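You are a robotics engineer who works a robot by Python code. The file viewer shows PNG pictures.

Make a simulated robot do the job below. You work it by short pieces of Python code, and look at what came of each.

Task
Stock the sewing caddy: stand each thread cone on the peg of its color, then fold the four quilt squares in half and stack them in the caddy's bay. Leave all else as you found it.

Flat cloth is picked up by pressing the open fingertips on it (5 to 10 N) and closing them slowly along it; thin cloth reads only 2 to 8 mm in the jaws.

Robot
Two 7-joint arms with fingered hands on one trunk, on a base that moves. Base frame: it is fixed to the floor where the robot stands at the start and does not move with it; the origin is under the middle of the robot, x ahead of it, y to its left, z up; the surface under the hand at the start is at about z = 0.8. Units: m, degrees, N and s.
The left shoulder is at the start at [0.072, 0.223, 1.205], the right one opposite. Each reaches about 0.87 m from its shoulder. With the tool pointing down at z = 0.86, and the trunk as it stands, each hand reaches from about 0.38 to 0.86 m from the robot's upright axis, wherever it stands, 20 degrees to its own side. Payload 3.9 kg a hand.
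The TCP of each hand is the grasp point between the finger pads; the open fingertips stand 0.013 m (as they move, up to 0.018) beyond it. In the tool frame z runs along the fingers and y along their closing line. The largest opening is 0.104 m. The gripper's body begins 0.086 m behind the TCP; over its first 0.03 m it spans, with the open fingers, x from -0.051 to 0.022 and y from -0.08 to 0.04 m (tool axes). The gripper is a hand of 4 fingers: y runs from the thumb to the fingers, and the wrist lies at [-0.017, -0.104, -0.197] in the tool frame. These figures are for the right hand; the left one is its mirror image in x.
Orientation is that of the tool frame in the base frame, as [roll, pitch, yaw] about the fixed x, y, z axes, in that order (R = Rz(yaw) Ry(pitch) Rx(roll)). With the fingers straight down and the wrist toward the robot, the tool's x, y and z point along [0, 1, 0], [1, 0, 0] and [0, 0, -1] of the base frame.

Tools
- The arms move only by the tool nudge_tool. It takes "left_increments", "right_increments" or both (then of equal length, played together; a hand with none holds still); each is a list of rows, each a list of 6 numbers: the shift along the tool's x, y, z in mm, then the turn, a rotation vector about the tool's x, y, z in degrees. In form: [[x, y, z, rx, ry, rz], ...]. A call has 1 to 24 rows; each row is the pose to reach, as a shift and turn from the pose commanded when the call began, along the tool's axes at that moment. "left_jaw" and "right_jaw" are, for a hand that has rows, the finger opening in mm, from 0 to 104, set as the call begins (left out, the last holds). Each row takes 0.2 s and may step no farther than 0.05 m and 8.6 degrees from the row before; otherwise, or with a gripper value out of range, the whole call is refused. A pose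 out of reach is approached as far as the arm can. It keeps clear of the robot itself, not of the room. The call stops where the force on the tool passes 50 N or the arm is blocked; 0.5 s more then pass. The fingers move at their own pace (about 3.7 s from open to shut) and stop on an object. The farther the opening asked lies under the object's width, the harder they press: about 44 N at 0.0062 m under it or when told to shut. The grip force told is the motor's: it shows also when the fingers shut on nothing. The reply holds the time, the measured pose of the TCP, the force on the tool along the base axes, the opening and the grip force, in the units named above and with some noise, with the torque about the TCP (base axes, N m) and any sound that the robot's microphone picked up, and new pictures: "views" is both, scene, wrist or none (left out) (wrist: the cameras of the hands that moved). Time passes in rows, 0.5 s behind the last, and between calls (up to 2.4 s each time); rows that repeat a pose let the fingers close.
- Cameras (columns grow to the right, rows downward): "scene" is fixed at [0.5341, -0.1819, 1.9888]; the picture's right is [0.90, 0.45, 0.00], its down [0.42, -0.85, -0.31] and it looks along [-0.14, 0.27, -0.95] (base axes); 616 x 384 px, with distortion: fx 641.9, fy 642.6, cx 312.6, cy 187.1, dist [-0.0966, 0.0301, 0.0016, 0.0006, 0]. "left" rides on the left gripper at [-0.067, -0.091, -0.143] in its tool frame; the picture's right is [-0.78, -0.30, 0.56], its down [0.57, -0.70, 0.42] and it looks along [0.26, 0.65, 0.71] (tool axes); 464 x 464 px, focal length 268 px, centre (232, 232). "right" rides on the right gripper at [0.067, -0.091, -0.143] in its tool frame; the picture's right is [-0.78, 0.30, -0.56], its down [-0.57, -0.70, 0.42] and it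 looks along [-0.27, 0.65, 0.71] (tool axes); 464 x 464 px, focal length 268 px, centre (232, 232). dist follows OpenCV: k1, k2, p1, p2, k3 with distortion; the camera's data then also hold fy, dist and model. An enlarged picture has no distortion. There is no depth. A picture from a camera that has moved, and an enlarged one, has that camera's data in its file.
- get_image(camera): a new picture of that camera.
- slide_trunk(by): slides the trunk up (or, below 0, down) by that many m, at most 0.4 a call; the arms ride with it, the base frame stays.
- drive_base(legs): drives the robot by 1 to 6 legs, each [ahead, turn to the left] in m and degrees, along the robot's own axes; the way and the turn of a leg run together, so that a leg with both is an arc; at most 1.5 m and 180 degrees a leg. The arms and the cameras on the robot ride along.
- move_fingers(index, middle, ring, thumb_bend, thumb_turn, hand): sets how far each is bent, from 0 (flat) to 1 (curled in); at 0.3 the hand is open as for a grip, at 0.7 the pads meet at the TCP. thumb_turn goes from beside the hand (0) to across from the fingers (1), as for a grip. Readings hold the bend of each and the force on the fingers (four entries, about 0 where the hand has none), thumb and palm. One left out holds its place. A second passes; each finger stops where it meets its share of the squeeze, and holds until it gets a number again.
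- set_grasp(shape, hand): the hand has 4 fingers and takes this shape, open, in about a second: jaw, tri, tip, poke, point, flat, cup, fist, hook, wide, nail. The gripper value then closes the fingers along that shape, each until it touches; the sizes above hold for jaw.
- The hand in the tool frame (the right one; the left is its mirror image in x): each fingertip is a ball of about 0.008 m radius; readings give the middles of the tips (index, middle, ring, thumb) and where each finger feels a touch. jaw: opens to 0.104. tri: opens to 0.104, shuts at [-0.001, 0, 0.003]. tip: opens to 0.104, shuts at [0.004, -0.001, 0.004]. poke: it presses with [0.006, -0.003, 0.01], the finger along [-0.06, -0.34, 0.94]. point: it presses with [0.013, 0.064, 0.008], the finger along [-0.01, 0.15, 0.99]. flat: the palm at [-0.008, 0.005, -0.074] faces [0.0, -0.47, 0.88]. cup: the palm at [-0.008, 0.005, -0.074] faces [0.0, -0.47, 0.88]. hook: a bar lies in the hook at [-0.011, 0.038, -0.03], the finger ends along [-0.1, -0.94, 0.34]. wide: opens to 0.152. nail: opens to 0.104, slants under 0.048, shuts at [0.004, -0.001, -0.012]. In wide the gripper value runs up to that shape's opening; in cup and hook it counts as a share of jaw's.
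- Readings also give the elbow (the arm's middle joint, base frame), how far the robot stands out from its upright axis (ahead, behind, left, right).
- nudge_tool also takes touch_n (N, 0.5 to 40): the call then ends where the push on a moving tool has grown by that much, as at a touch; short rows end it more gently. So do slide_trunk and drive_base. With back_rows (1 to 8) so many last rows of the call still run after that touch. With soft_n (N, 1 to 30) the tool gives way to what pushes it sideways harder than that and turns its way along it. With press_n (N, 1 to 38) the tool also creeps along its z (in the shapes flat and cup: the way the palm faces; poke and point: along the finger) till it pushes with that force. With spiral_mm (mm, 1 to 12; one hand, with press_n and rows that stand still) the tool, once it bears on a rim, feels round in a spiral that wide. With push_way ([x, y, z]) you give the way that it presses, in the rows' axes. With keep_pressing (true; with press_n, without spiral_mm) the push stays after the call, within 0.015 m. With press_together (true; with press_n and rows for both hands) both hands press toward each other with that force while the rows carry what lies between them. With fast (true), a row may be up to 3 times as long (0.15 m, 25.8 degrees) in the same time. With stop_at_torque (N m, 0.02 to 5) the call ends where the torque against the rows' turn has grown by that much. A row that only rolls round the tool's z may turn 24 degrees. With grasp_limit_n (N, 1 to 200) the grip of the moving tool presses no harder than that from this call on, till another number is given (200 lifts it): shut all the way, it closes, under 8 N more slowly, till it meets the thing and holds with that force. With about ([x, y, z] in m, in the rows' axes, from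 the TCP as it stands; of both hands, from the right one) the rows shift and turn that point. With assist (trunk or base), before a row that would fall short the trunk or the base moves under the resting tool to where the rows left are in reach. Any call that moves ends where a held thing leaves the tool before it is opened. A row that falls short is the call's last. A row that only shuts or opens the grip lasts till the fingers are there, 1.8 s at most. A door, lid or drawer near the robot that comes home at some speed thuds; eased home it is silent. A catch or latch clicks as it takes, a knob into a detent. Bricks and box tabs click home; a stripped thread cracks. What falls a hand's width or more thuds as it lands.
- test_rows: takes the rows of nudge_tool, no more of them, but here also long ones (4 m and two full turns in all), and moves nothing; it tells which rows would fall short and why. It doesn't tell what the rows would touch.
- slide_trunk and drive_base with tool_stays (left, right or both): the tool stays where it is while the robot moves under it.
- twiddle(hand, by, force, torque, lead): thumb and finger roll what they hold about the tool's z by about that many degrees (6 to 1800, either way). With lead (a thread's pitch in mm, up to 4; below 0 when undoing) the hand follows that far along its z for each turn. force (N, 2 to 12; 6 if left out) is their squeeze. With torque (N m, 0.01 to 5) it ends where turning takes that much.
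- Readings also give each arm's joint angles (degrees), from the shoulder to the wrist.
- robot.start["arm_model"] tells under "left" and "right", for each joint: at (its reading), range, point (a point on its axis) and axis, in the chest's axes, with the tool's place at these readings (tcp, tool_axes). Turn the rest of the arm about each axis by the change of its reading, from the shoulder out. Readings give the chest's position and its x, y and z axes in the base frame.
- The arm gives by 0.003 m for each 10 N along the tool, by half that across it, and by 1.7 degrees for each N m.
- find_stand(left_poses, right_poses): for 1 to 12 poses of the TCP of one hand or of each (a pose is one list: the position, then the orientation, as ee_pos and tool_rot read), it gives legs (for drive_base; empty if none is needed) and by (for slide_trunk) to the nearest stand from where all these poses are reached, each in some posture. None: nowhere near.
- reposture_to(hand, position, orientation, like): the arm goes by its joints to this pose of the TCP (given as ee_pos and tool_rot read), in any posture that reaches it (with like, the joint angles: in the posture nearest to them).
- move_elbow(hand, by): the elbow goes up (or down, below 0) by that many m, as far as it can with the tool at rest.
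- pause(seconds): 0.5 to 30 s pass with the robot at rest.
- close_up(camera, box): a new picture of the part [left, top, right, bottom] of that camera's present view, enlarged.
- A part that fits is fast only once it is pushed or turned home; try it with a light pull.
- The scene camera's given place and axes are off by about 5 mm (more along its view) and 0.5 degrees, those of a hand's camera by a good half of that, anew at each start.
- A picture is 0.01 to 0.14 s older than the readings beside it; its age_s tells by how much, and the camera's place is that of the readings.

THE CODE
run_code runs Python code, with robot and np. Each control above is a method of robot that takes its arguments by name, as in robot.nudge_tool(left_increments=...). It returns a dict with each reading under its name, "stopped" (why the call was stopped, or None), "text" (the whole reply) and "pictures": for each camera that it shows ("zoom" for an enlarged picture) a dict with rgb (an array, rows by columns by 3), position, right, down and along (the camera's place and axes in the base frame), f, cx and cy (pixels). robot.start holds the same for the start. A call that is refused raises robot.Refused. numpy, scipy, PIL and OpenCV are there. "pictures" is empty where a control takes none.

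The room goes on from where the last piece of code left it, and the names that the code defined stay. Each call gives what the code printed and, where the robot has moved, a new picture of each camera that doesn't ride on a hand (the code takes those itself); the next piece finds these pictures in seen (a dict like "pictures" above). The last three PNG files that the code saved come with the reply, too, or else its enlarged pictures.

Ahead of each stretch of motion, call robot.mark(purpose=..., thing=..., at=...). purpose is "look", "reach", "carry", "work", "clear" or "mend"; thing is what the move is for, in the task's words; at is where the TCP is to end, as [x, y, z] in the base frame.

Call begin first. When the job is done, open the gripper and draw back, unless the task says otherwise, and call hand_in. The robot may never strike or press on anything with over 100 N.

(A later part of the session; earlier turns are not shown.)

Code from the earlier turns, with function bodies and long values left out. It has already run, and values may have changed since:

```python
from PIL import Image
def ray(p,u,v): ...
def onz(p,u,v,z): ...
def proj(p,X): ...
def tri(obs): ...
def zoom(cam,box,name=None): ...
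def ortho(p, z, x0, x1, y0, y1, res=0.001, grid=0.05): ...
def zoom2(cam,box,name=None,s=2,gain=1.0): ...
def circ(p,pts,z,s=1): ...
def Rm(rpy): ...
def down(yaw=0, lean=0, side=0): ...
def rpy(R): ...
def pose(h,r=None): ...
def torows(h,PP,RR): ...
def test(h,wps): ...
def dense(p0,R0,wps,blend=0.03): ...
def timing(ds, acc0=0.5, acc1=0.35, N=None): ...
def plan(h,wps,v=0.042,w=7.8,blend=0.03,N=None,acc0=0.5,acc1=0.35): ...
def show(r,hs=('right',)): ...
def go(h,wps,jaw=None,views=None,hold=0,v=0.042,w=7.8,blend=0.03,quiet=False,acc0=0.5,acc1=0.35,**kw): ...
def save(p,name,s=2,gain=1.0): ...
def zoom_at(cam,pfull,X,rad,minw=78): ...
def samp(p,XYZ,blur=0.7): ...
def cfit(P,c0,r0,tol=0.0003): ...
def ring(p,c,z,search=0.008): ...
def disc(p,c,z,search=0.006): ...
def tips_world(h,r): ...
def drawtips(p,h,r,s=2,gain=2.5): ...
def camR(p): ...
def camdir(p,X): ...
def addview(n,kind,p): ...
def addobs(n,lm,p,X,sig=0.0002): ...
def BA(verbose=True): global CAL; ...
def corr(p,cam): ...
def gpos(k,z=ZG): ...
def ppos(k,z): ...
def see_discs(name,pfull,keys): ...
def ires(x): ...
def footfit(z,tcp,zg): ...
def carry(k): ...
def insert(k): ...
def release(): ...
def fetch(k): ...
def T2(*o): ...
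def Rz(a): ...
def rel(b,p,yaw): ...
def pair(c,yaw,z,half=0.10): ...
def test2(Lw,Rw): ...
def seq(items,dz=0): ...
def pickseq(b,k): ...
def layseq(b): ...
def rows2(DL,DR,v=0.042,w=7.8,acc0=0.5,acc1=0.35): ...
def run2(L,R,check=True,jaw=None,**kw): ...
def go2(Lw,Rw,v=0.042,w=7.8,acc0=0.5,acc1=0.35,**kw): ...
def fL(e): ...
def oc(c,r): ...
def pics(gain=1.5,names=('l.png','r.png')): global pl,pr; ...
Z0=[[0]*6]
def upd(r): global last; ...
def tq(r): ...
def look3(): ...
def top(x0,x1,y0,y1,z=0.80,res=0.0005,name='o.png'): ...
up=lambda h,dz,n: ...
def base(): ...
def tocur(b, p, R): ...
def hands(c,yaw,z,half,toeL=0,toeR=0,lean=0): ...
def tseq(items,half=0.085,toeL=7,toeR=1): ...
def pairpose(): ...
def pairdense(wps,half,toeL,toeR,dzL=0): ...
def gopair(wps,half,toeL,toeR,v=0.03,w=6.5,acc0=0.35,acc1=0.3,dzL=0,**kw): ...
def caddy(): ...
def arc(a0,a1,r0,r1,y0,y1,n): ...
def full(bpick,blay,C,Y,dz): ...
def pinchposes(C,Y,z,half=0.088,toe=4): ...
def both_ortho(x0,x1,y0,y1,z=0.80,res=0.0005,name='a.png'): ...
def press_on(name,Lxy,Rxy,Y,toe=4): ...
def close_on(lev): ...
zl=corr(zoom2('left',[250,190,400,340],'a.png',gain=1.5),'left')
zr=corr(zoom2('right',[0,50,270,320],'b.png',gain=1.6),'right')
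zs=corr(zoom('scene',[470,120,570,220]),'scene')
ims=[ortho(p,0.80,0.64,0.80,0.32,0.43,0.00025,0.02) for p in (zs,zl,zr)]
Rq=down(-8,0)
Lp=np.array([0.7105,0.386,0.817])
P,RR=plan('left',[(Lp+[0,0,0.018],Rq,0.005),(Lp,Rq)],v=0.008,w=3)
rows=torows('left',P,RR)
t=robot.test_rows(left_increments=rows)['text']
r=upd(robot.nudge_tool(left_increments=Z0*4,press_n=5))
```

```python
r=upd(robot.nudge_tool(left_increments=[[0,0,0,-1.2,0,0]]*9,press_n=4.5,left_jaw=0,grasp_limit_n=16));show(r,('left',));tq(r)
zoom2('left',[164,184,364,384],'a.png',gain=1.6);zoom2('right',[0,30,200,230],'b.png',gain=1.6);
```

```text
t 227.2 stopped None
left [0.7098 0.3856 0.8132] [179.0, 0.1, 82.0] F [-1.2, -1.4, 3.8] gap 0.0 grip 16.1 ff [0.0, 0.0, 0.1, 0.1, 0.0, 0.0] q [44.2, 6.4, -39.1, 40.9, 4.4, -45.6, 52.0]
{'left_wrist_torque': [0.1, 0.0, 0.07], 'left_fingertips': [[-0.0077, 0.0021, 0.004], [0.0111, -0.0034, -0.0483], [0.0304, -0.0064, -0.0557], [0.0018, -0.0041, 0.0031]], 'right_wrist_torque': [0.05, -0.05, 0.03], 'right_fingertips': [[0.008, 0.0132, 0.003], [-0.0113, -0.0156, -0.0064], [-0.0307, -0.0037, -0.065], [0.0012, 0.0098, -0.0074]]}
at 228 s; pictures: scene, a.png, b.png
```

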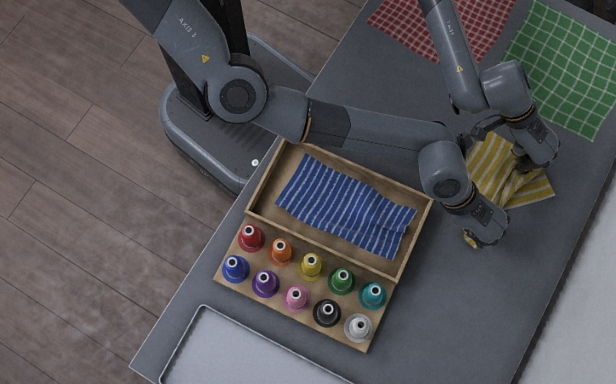

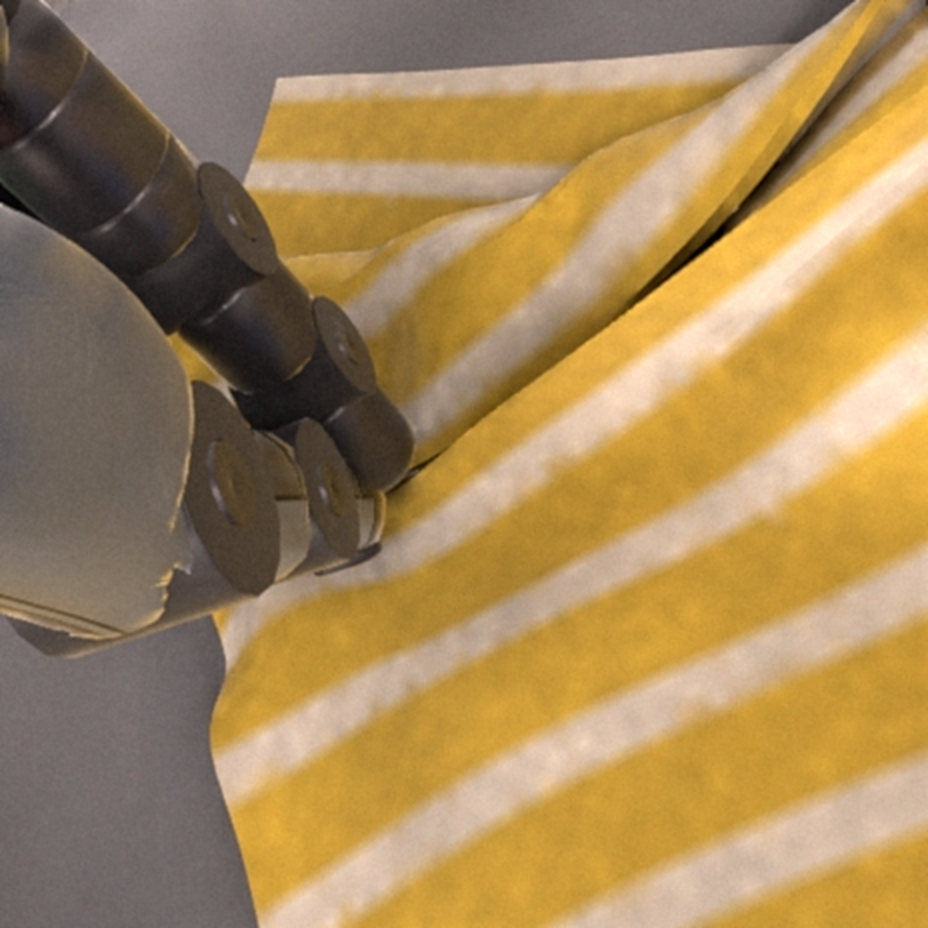

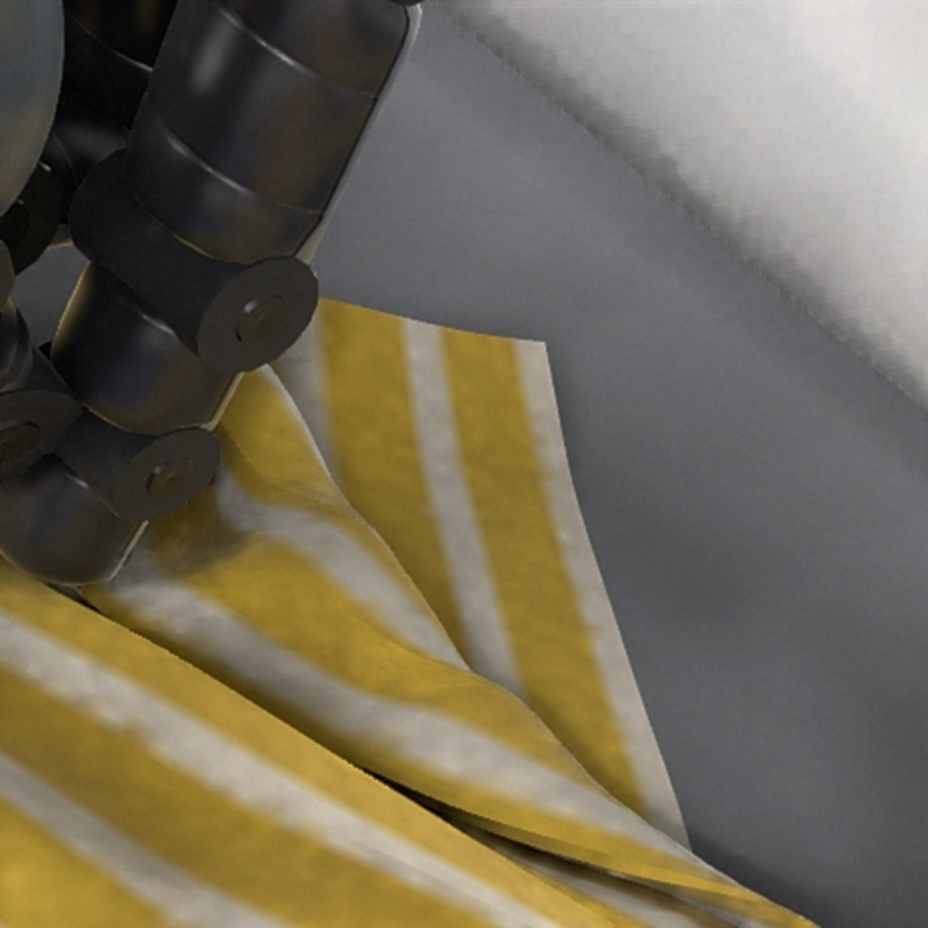

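```python
r=upd(robot.nudge_tool(left_increments=up('left',25,4)));show(r,('left',));tq(r)
zoom2('left',[164,184,364,384],'a.png',gain=1.6);pics()
```

```text
t 229.2 stopped None
left [0.7091 0.3863 0.8362] [179.0, 0.0, 82.1] F [-0.2, -0.3, 0.2] gap 0.0 grip 2.8 ff [0.1, 0.0, 0.1, 0.1, 0.0, 0.0] q [42.7, 8.2, -37.6, 48.1, 4.5, -50.8, 50.4]
{'left_wrist_torque': [0.07, -0.01, 0.03], 'left_fingertips': [[-0.0076, -0.0012, 0.0027], [0.0109, -0.0019, -0.0529], [0.0305, -0.0059, -0.0596], [0.0046, -0.0025, 0.0021]], 'right_wrist_torque': [0.05, -0.05, 0.03], 'right_fingertips': [[0.008, 0.0132, 0.003], [-0.0113, -0.0156, -0.0064], [-0.0307, -0.0037, -0.065], [0.0012, 0.0098, -0.0074]]}
at 230 s; pictures: scene, a.png, lr.png
```

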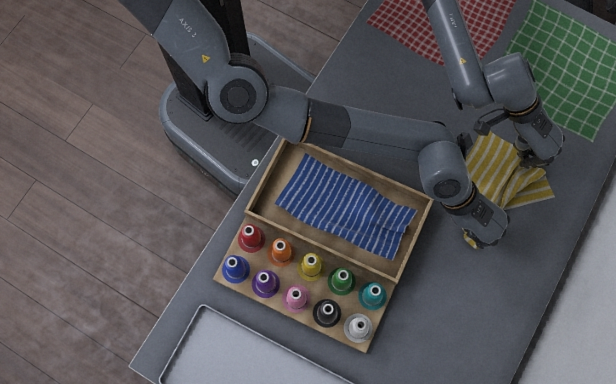

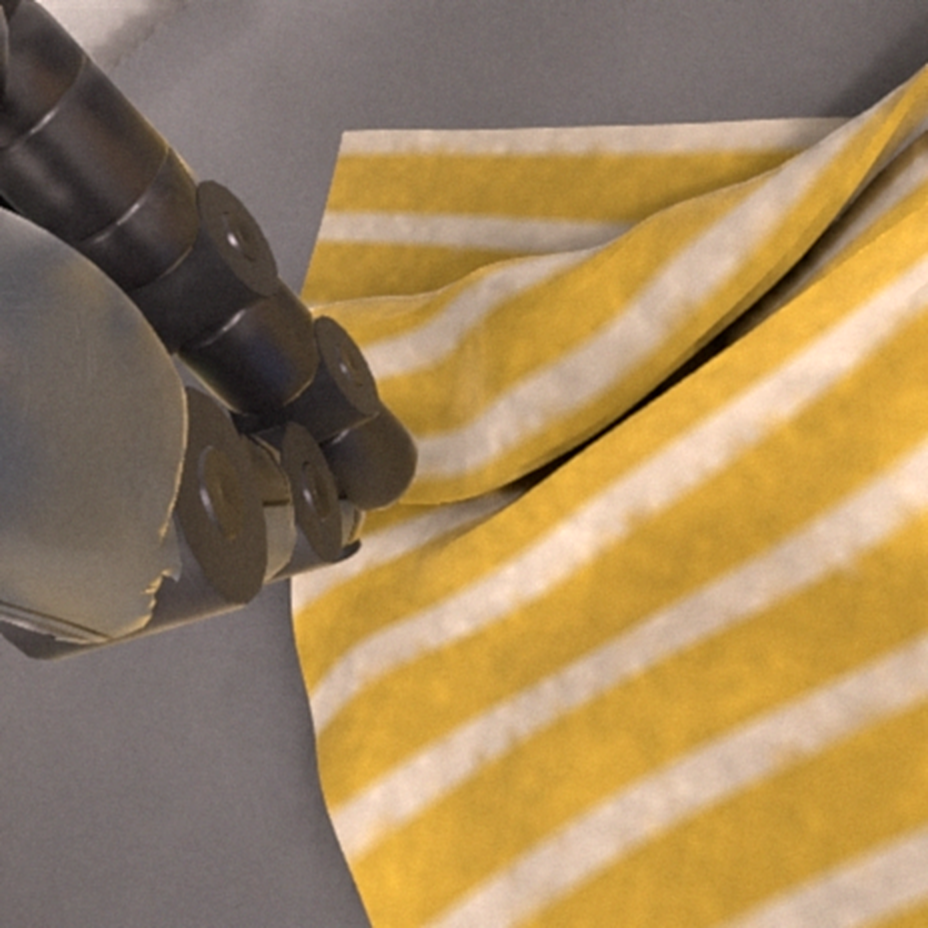

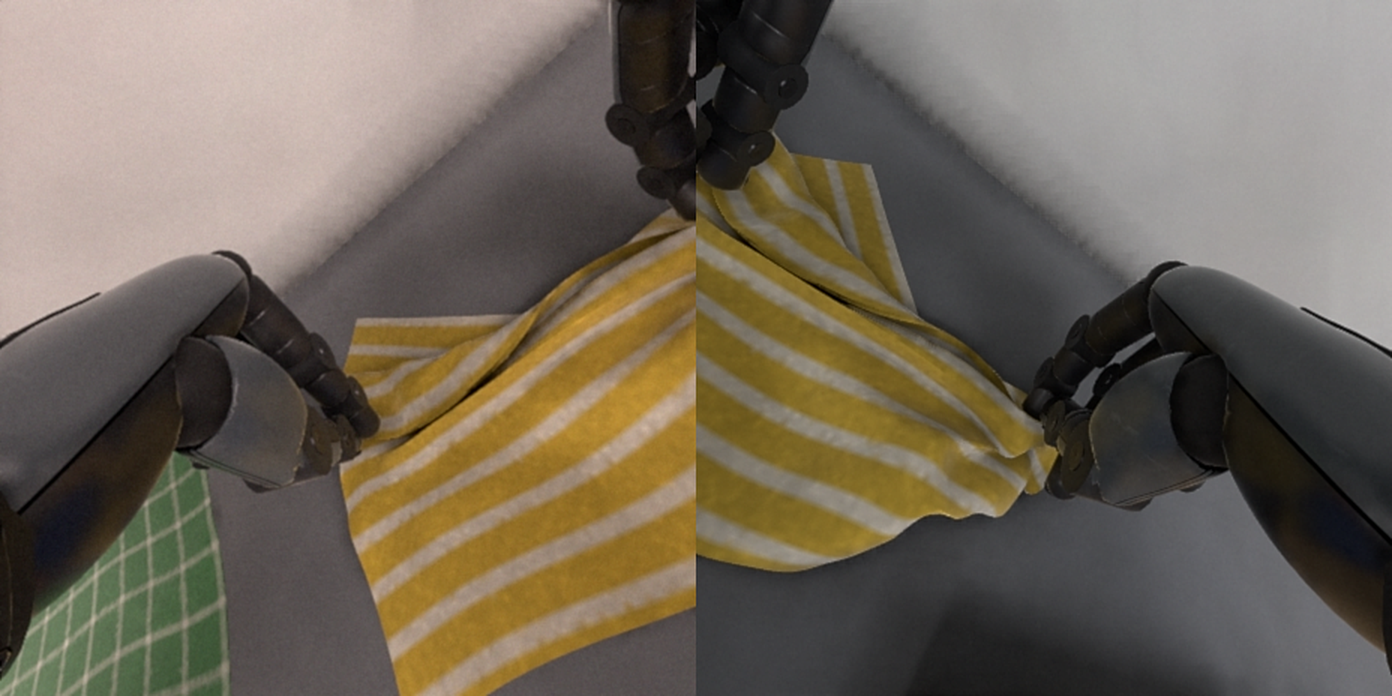

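```python
zs=top(0.53,0.85,0.15,0.52,0.80,0.0005)
b0=base();pl_,Rl_=pose('left');pr_,Rr_=pose('right')
for adv,hd in ((0,-13),(0.08,-13),(0.12,-13),(0.10,-25)):
    b=(b0[0]+adv*np.cos(np.radians(hd)),b0[1]+adv*np.sin(np.radians(hd)),hd)
    for yl,yr in ((-40,50),(-55,40),(-30,70)):
        Lw=[tocur(b,(0.72,0.39,0.88),down(-15)),tocur(b,(0.755,0.34,0.86),down(yl)),tocur(b,(0.755,0.34,0.812),down(yl)),tocur(b,(0.755,0.34,0.812),down(yl))]
        Rw=[tocur(b,(0.65,0.21,0.88),down(0)),tocur(b,(0.63,0.30,0.86),down(yr)),tocur(b,(0.63,0.30,0.812),down(yr)),tocur(b,(0.53,0.32,0.812),down(yr))]
        print(adv,hd,yl,yr,test2(Lw,Rw)[:230])
```

```text
0 -13 -40 50 left hand would fall short: row 2, 3, 4 (row 2: the arm is stretched; short by 0.016 m and 6.0 degrees; the last pose is in reach with the trunk moved by -0.1 m; with ass
0 -13 -55 40 left hand would fall short: row 2, 3, 4 (row 2: the arm is stretched; short by 0.023 m and 14.0 degrees; the last pose is in reach with the trunk moved by -0.15 m; with a
0 -13 -30 70 left hand would fall short: row 2, 3, 4 (row 2: the arm is stretched; short by 0.014 m and 3.0 degrees; the last pose is in reach with the trunk moved by -0.1 m; with ass | right hand would fall short: row 3 (row 3: the arm is str
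0.08 -13 -40 50 every row is in reach
0.08 -13 -55 40 every row is in reach
0.08 -13 -30 70 every row is in reach
0.12 -13 -40 50 every row is in reach
0.12 -13 -55 40 every row is in reach
0.12 -13 -30 70 every row is in reach
0.1 -25 -40 50 every row is in reach
0.1 -25 -55 40 every row is in reach
0.1 -25 -30 70 every row is in reach
at 230 s; pictures: scene, o.png
```

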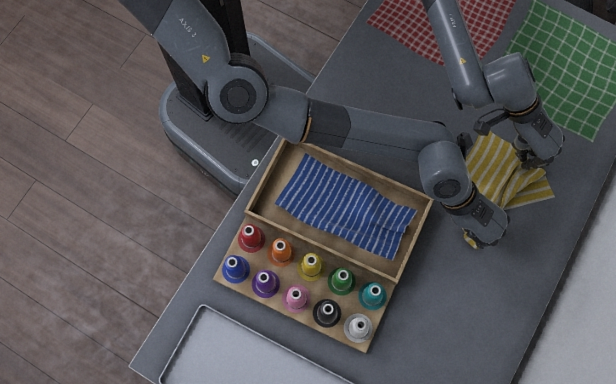

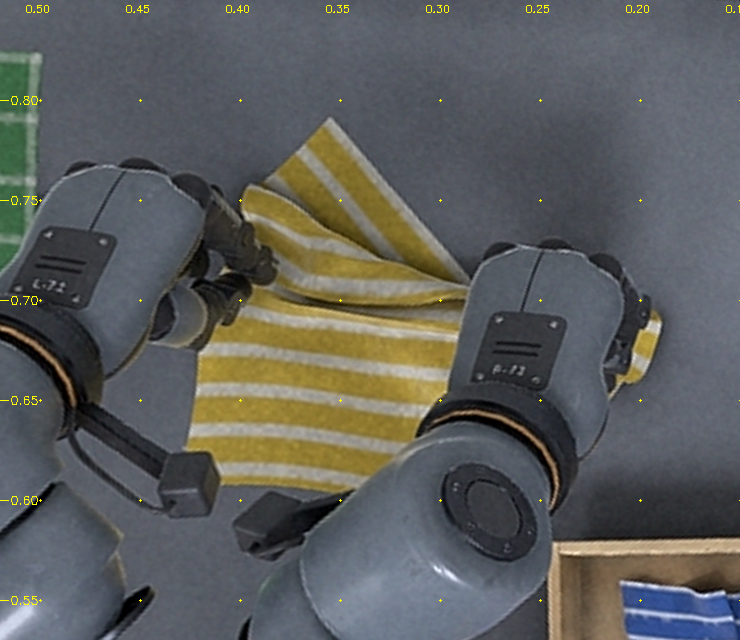

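```python
robot.mark(purpose='mend',thing='yellow quilt square',at=[0.63,0.2,0.90])
r=upd(robot.nudge_tool(right_increments=Z0,right_jaw=36.0));show(r)
pl_,Rl_=pose('left');pr_,Rr_=pose('right')
r=go2([(pl_+[-0.005,0.005,0.04],Rl_),((0.65,0.43,0.90),down(-30))],[(pr_+[0,0,0.045],Rr_),((0.55,0.18,0.90),down(25))],v=0.03,left_jaw=14.0)
r=upd(robot.drive_base(legs=[[0.09,0]]));show(r,('left','right'));print(base())
pics();zs=top(0.53,0.85,0.12,0.49,0.80,0.0005);both_ortho(0.53,0.85,0.12,0.49,0.80,0.0006)
```

```text
t 231.7 stopped None
right [0.6715 0.2171 0.8286] [-179.9, 0.1, 84.9] F [-0.3, -0.3, -0.2] gap 0.0355 grip 0.1 ff [0.0, 0.0, 0.0, 0.1, 0.0, 0.0] q [48.2, 14.3, -52.3, 47.1, 25.1, -42.8, 40.1]
t 234.0 stopped None
left [0.6509 0.4302 0.9001] [-180.0, 0.0, 60.0] F [-0.3, -0.4, 0.4] gap 0.0122 grip 0.1 ff [0.0, 0.0, 0.0, 0.0, 0.0, 0.0] q [30.0, 25.7, -35.2, 86.0, 23.5, -61.2, 24.7]
right [0.5495 0.1812 0.8999] [179.9, 0.2, 114.9] F [0.0, -0.6, -0.1] gap 0.0355 grip 0.0 ff [0.1, 0.0, 0.0, 0.0, 0.0, 0.0] q [33.5, 46.3, -47.7, 96.0, 50.2, -49.6, 8.8]
t 235.7 stopped None
left [0.739  0.4099 0.8991] [-179.9, 0.0, 60.0] F [-0.1, -0.8, 0.5] gap 0.0122 grip 0.0 ff [0.1, 0.0, 0.0, 0.1, 0.1, 0.0] q [29.9, 25.8, -35.2, 86.0, 23.6, -61.2, 24.6]
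right [0.6387 0.1602 0.8991] [179.9, 0.1, 114.9] F [-0.7, -0.7, -0.3] gap 0.0355 grip 0.1 ff [0.0, 0.0, 0.0, 0.0, 0.0, 0.0] q [33.6, 46.2, -47.7, 95.9, 50.3, -49.5, 8.8]
[0.0741, 0.4465, -13.3]
at 236 s; pictures: scene, lr.png, o.png, a.png
```

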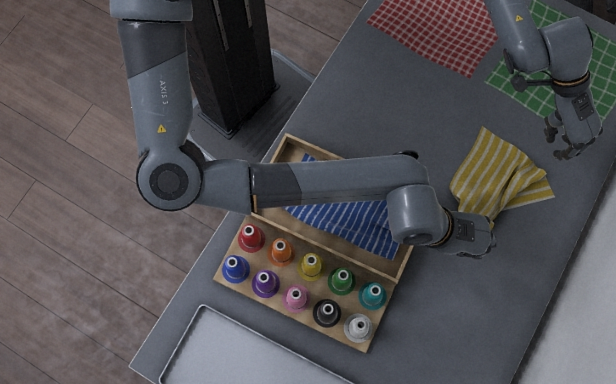

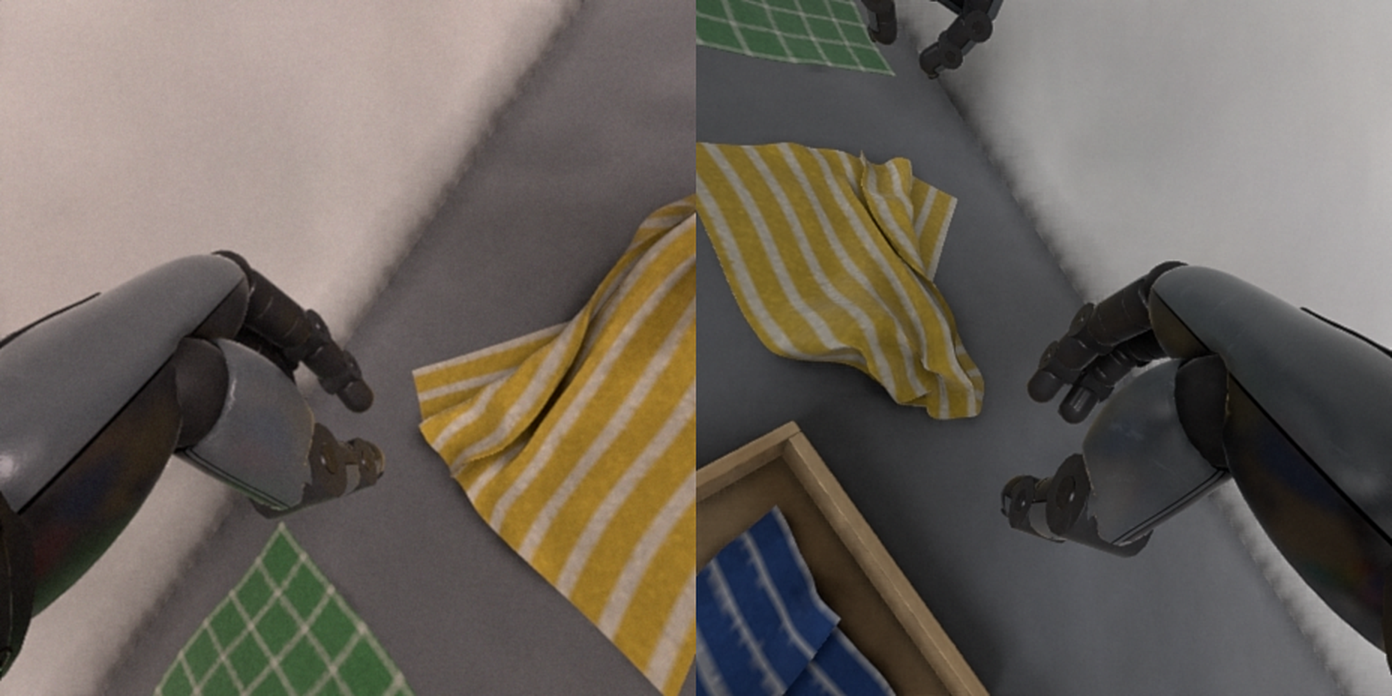

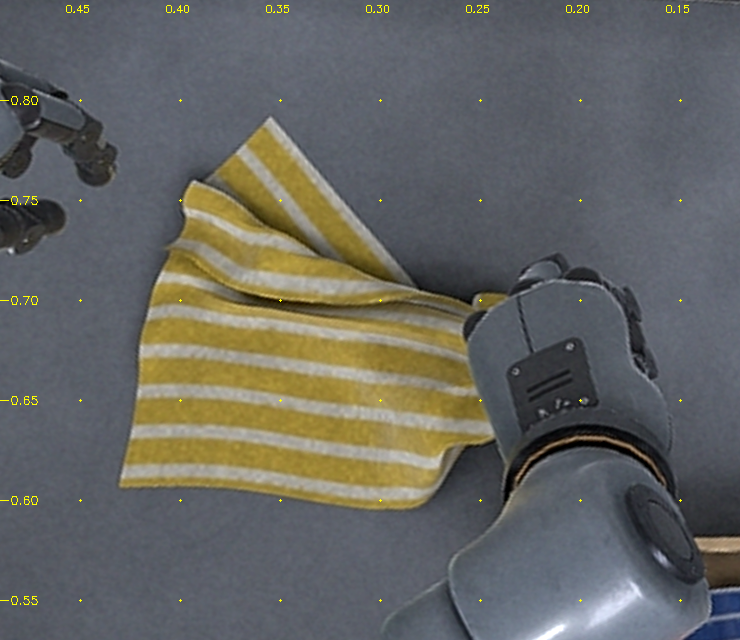

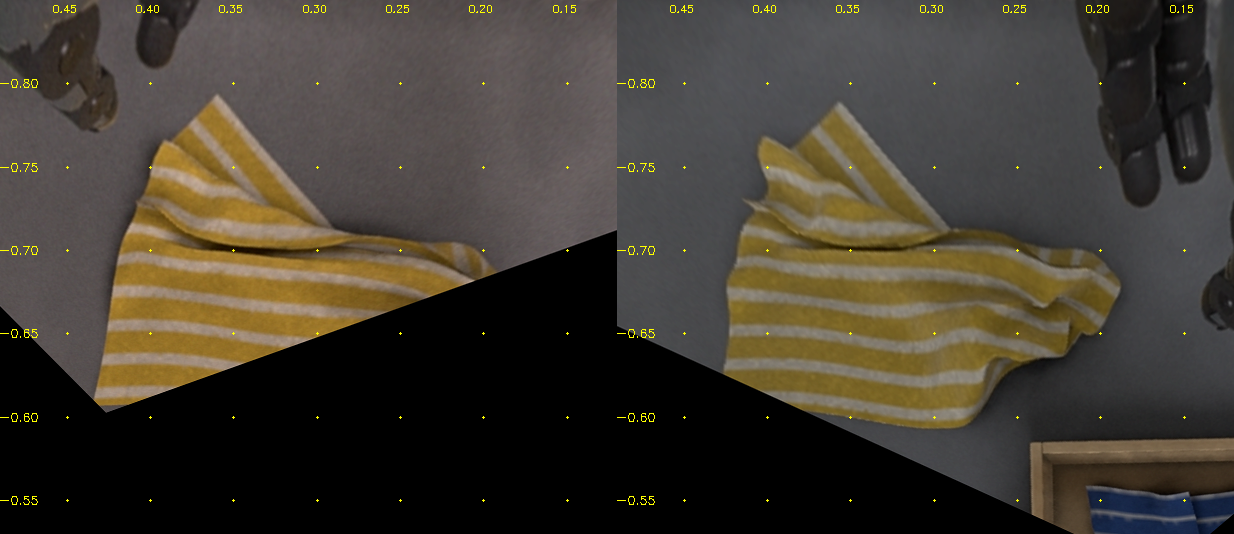

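```python
Sx=corr(seen['scene'],'scene')
for h in (0.12,0.2):
    print(h,[ (Rz(25.9).apply(onz(Sx,u,v,h)-[-0.0129,0.4615,h]))[:2] for u,v in ((228,200),(240,199),(215,190),(165,125),(161,100),(305,72),(262,33))])
GC=np.array([0.7115,0.634]);GY=-5.3
b0=base()
for b in [(b0[0],b0[1],0),(b0[0],b0[1],5),(b0[0]-0.03,b0[1]+0.007,8),(b0[0]-0.04,b0[1]+0.01,10)]:
  for bl in [(b[0],b[1],-30),(b[0]-0.05,b[1]+0.01,-30)]:
    Lw=[];Rw=[]
    for bb,c,yaw,z,lean in [(b,GC,GY,0.90,0),(b,GC,GY,0.808,0),(b,GC,GY,0.96,0),(bl,(0.48,0.33),-60,0.96,0),(bl,(0.425,0.25),-89,0.945,0),(bl,(0.425,0.17),-89,0.90,-10),(bl,(0.425,0.115),-89,0.865,-20),(bl,(0.425,0.115),-89,0.92,-10)]:
        l,r=hands(c,yaw,z,0.087,4,4,lean);Lw.append(tocur(bb,*l));Rw.append(tocur(bb,*r))
    print(np.round(b,3),np.round(bl,3),test2(Lw,Rw)[:260])
```

```text
0.12 [array([ 0.1655, -0.2038]), array([ 0.1853, -0.1729]), array([ 0.115, -0.217]), array([-0.1609, -0.2197]), array([-0.2425, -0.1818]), array([-0.0368,  0.246 ]), array([-0.2412,  0.2214])]
0.2 [array([ 0.1914, -0.2096]), array([ 0.2104, -0.18  ]), array([ 0.1431, -0.2222]), array([-0.121 , -0.2248]), array([-0.1991, -0.1885]), array([-0.0022,  0.2209]), array([-0.1979,  0.1973])]
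[0.074 0.446 0.   ] [  0.074   0.446 -30.   ] every row is in reach
[0.074 0.446 0.   ] [  0.024   0.456 -30.   ] every row is in reach
[0.074 0.446 5.   ] [  0.074   0.446 -30.   ] every row is in reach
[0.074 0.446 5.   ] [  0.024   0.456 -30.   ] every row is in reach
[0.044 0.454 8.   ] [  0.044   0.454 -30.   ] every row is in reach
[0.044 0.454 8.   ] [ -0.006   0.464 -30.   ] every row is in reach
[ 0.034  0.456 10.   ] [  0.034   0.456 -30.   ] every row is in reach
[ 0.034  0.456 10.   ] [ -0.016   0.466 -30.   ] every row is in reach
at 236 s; pictures: scene
```

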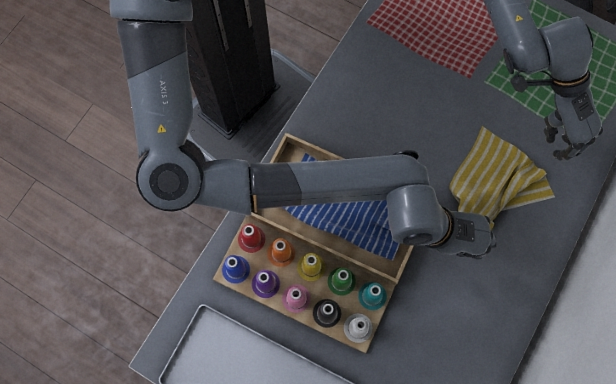

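```python
bp=(b0[0],b0[1],5)
l,r_=pinchposes(GC,GY,0.90);lc,rc=tocur(bp,*l),tocur(bp,*r_);print(lc[0],rc[0])
robot.mark(purpose='reach',thing='green quilt square',at=np.r_[r_[0][:2],0.812].tolist())
upd(robot.set_grasp(shape='tri',hand='left'))
r=go2([lc],[rc],jaw=37)
r=upd(robot.drive_base(legs=[[0,5-base()[2]]]));show(r,('left','right'));print(base())
pics();both_ortho(0.55,0.87,0.47,0.80,0.799);zs=top(0.53,0.85,0.12,0.49,0.80,0.0005)
```

```text
[0.7734 0.505  0.9   ] [0.7029 0.3437 0.9   ]
t 238.7 stopped None
left [0.7735 0.5056 0.9002] [179.9, 0.2, 62.5] F [-0.3, -0.5, 0.4] gap 0.0366 grip 0.0 ff [0.0, 0.0, 0.0, 0.0, 0.0, 0.0] q [27.6, 33.6, -28.6, 84.7, 32.3, -58.2, 16.8]
right [0.7029 0.3443 0.9002] [-179.1, 0.0, 70.5] F [-0.1, -0.4, -0.3] gap 0.0359 grip 0.1 ff [0.0, 0.0, 0.0, 0.0, 0.1, 0.0] q [44.5, 7.1, -54.5, 69.7, 6.8, -74.2, 68.8]
t 240.6 stopped None
left [0.7199 0.7189 0.8995] [180.0, 0.0, 80.5] F [-0.5, -0.6, 0.3] gap 0.0366 grip 0.0 ff [0.0, 0.0, 0.0, 0.1, 0.0, 0.1] q [27.7, 33.5, -28.7, 84.5, 32.1, -58.2, 16.9]
right [0.7021 0.544  0.9003] [-179.0, 0.1, 88.4] F [0.2, -0.5, -0.3] gap 0.0359 grip 0.1 ff [0.0, 0.0, 0.1, 0.0, 0.0, 0.0] q [44.4, 7.1, -54.4, 69.8, 6.8, -74.3, 68.8]
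[0.0725, 0.4435, 4.8]
at 241 s; pictures: scene, lr.png, a.png, o.png
```

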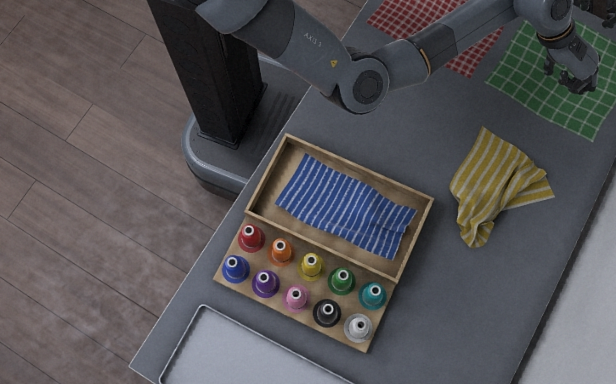

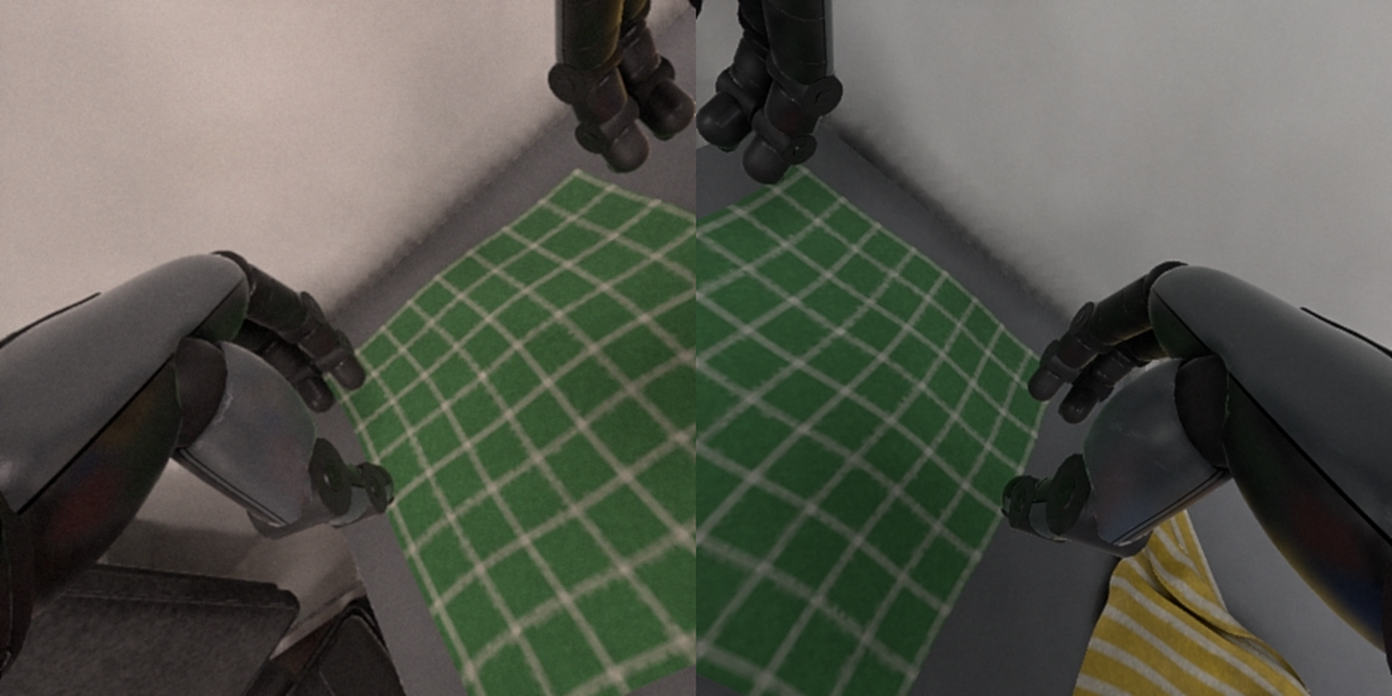

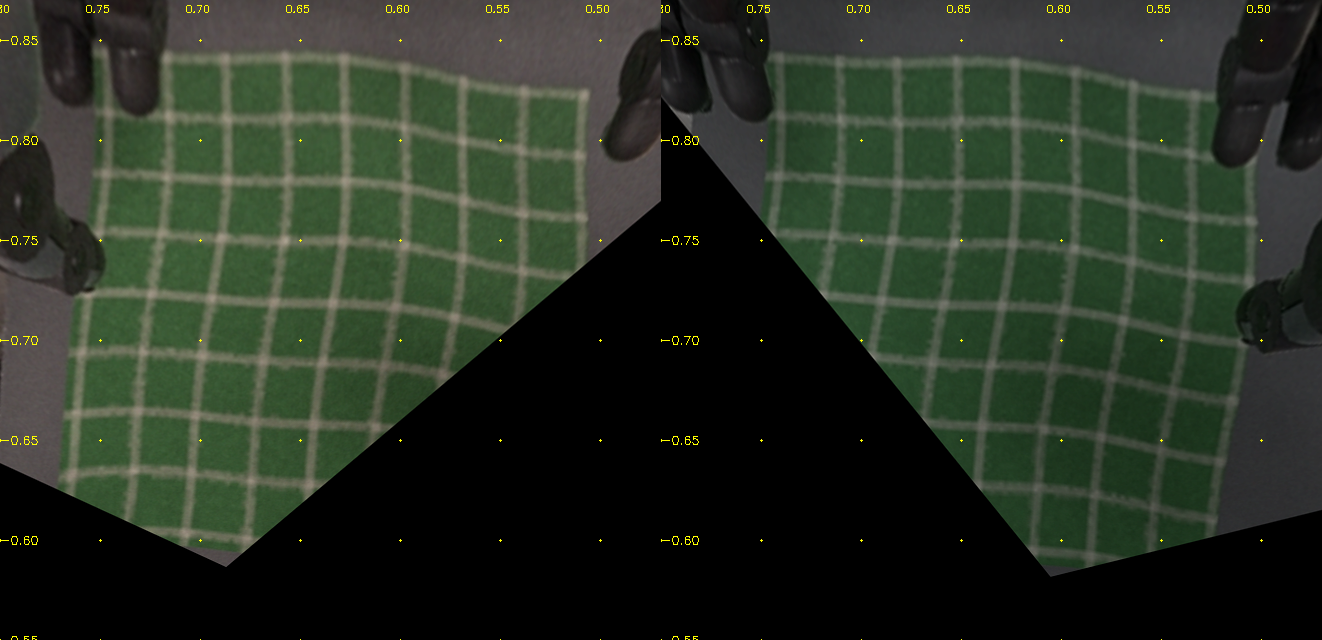

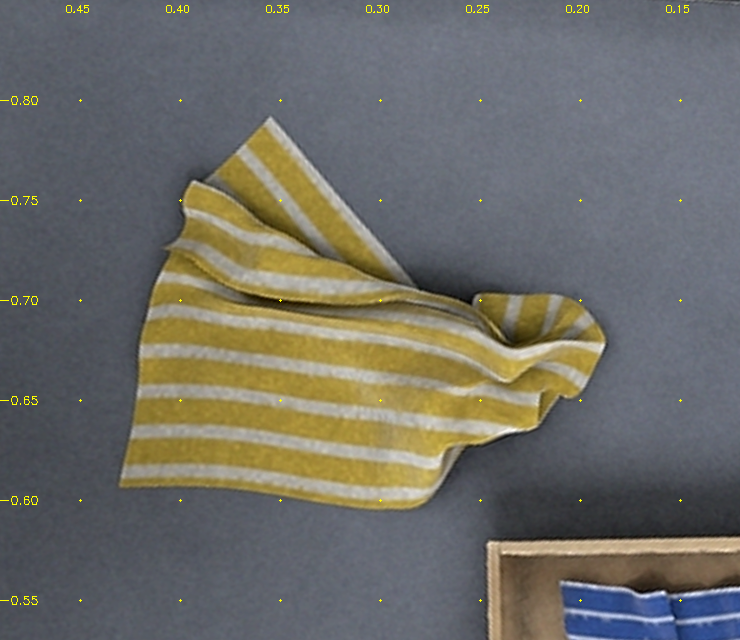

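```python
def press_on(name,Lxy,Rxy,Y,toe=4,n=8,leanL=0.2,leanR=-0.8):
    Lp,Rp=np.r_[Lxy,0.8145],np.r_[Rxy,0.8145];Ql,Qr=down(Y-toe,leanL),down(Y+toe,leanR)
    robot.mark(purpose='reach',thing=name+' quilt square',at=np.r_[Rxy,0.812].tolist())
    r=go2([(Lp+[0,0,0.04],Ql),(Lp,Ql)],[(Rp+[0,0,0.04],Qr),(Rp,Qr)],v=0.03,acc1=0.2)
    T0={h:(np.array(r[h+'_wrist_torque']),np.array(r[h+'_contact_force'])) for h in ('left','right')}
    robot.mark(purpose='work',thing=name+' quilt square',at=np.r_[Rxy,0.812].tolist())
    r=run2(Z0*4,Z0*4,check=False,press_n=n);lev={}
    for h in T0:
        t=np.array(r[h+'_wrist_torque'])-T0[h][0];F=np.array(r[h+'_contact_force'])-T0[h][1];R=pose(h)[1]
        t=t-np.cross([0,0,-0.012],F);rr=np.array([-t[1],t[0],0])/F[2];lev[h]=R.inv().apply(rr)[:2]
    print('centre of pressure (tool x,y)',lev);tq(r);return lev
lev=press_on('green',(0.723,0.7235),(0.703,0.5445),-5.5)
pics()
```

```text
t 242.1 stopped None
left [0.723  0.7224 0.8141] [180.0, 0.0, 80.5] F [-0.3, -0.5, 0.4] gap 0.0366 grip 0.1 ff [0.1, 0.0, 0.1, 0.0, 0.1, 0.0] q [27.8, 28.2, -32.0, 69.8, 30.5, -45.9, 13.6]
right [0.7034 0.5438 0.8142] [-179.0, 0.1, 88.5] F [0.2, -0.5, 0.0] gap 0.0359 grip 0.2 ff [0.0, 0.0, 0.0, 0.1, 0.1, 0.1] q [43.2, 2.0, -58.6, 53.1, 3.6, -60.7, 73.1]
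t 243.2 stopped None
left [0.7228 0.7232 0.812 ] [179.9, -0.2, 80.5] F [0.1, 0.4, 8.1] gap 0.0374 grip 0.1 ff [0.1, 0.0, 0.0, 0.0, 0.5, 0.1] q [28.1, 27.9, -32.1, 68.7, 30.6, -45.2, 13.2]
right [0.7028 0.5438 0.811 ] [-179.6, 0.0, 88.3] F [0.4, -3.2, 7.7] gap 0.0366 grip 0.1 ff [0.0, 0.0, 0.0, 0.0, 0.0, 0.0] q [43.3, 1.4, -58.9, 51.5, 2.9, -59.5, 73.9]
centre of pressure (tool x,y) {'left': array([-0.0049, -0.0209]), 'right': array([0.0076, 0.0254])}
{'left_wrist_torque': [0.09, 0.15, 0.05], 'left_fingertips': [[-0.0087, 0.0271, 0.0039], [0.0105, 0.0253, 0.0048], [0.0302, -0.0071, -0.0537], [0.0, -0.027, 0.0037]], 'left_touch': [None, None, None, [-0.0046, -0.0312, 0.0125]], 'right_wrist_torque': [0.07, -0.18, -0.04], 'right_fingertips': [[0.0094, 0.0255, 0.004], [-0.0112, 0.026, 0.0039], [-0.0298, -0.0066, -0.0539], [-0.0002, -0.0278, 0.0032]]}
at 243 s; pictures: scene, lr.png
```

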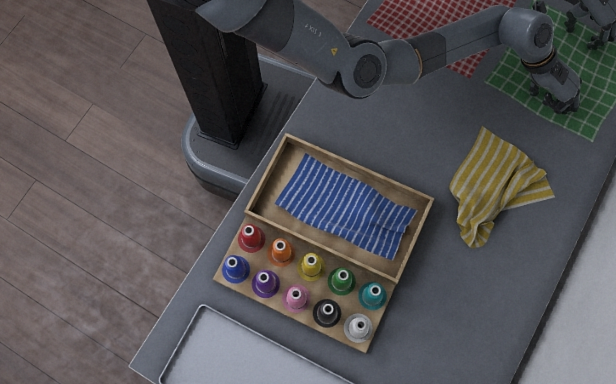

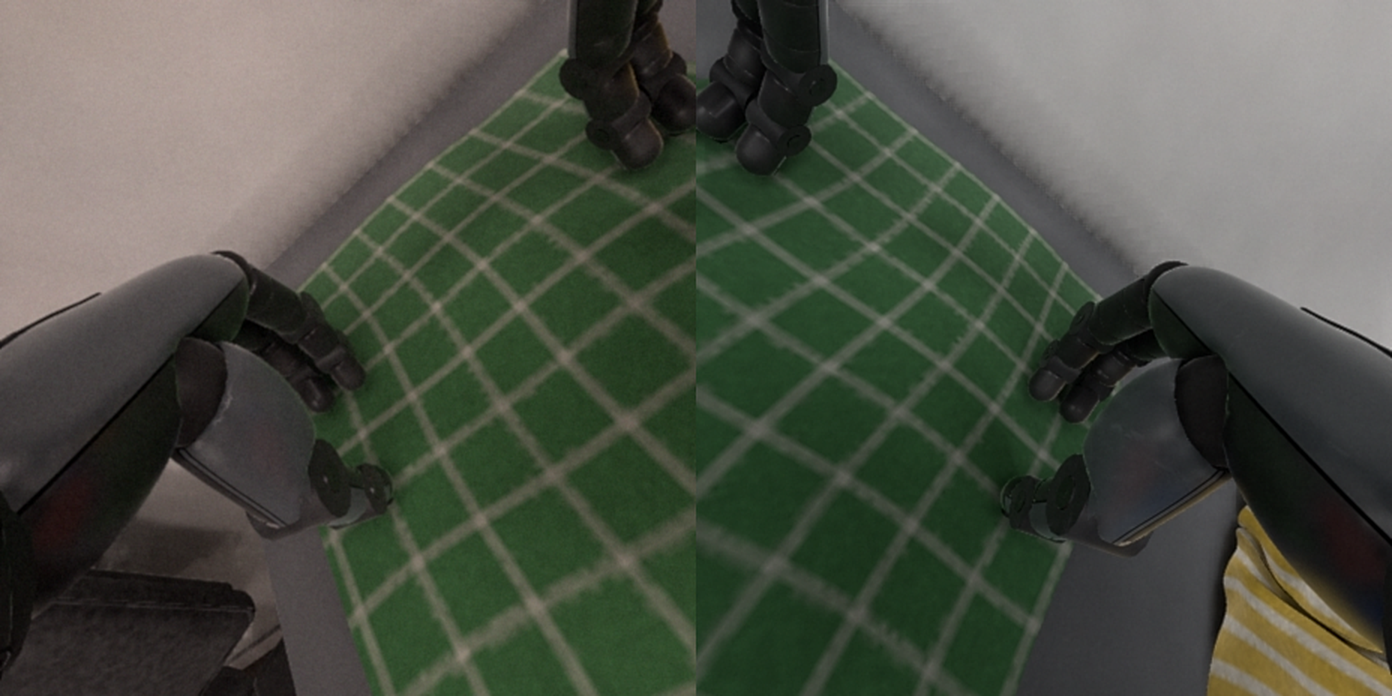

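```python
def gather(lev,jaw,n=8,rows=6,lim=40):
    rx={h:float(np.clip(-lev[h][1]/0.028*0.5,-0.5,0.5)) if abs(lev[h][1])>0.01 else 0.0 for h in lev}
    r=run2([[0,0,0,rx['left'],0,0]]*rows,[[0,0,0,rx['right'],0,0]]*rows,check=False,press_n=n,jaw=jaw,grasp_limit_n=lim);tq(r)
gather(lev,16)
look3();pics()
```

```text
t 244.9 stopped None
left [0.7242 0.7221 0.8113] [179.4, 0.0, 80.5] F [2.4, -1.2, 8.7] gap 0.0081 grip 3.8 ff [0.1, 0.0, 0.0, 0.1, 0.1, 0.1] q [28.1, 27.7, -32.1, 68.5, 30.4, -44.6, 13.3]
right [0.7033 0.5461 0.8093] [-180.0, -0.4, 88.5] F [2.1, 1.1, 8.3] gap 0.0063 grip 3.2 ff [0.1, 0.0, 0.1, 0.1, 0.0, 0.0] q [43.1, 1.3, -59.1, 51.2, 2.3, -58.8, 74.5]
{'left_wrist_torque': [0.06, -0.09, 0.1], 'left_fingertips': [[-0.008, 0.0114, 0.0032], [0.011, 0.0077, 0.0017], [0.0298, -0.0055, -0.0639], [-0.0011, -0.0039, -0.0001]], 'right_wrist_torque': [0.15, -0.1, 0.05], 'right_fingertips': [[0.0084, 0.009, 0.0037], [-0.0107, 0.008, 0.0013], [-0.0299, -0.006, -0.0639], [0.0005, -0.0039, 0.0005]]}
at 245 s; pictures: scene, a.png, lr.png
```

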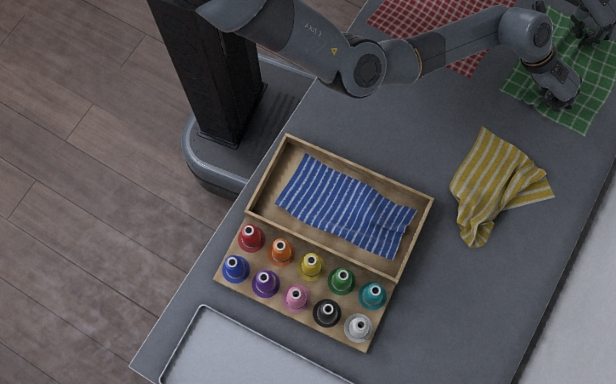

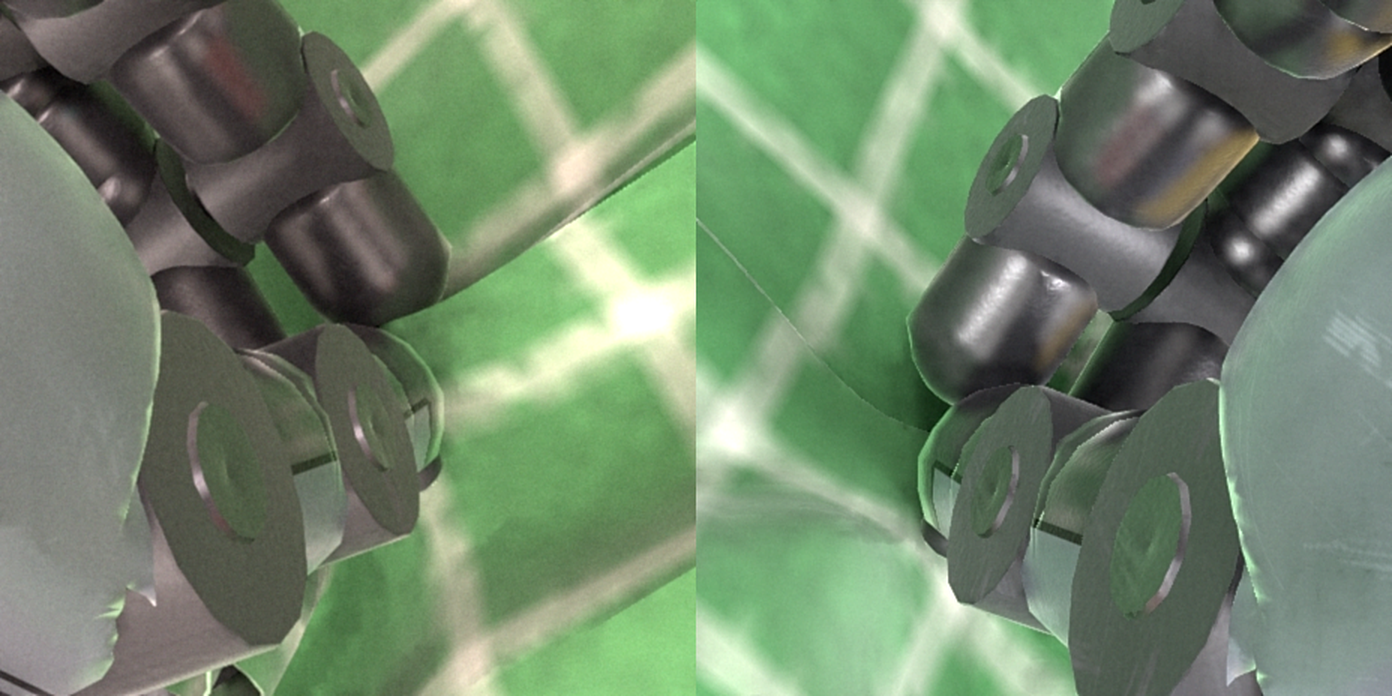

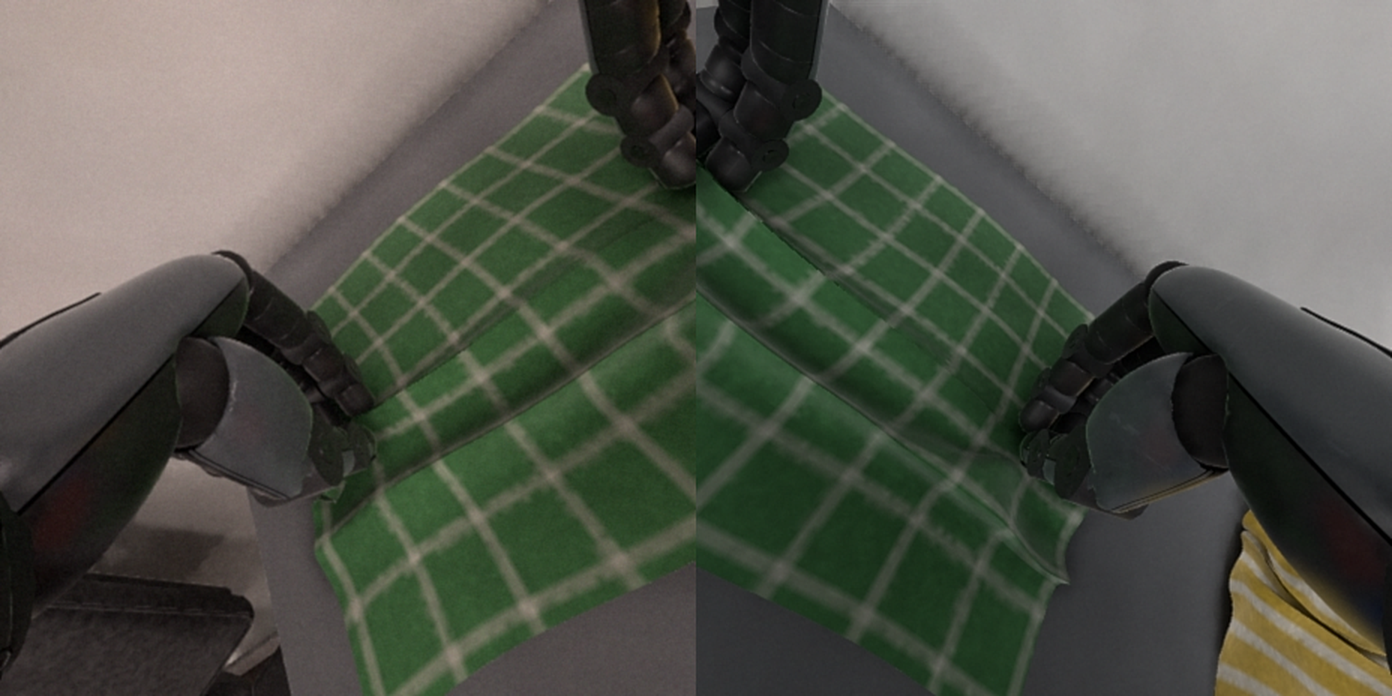

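```python
zs=top(0.57,0.85,0.48,0.78,0.80,0.0004)
zl=corr(zoom2('left',[200,150,464,414],'a.png',gain=1.7),'left')
zr=corr(zoom2('right',[0,130,284,414],'b.png',gain=2.2),'right')
```

```text
at 245 s; pictures: o.png, a.png, b.png
```

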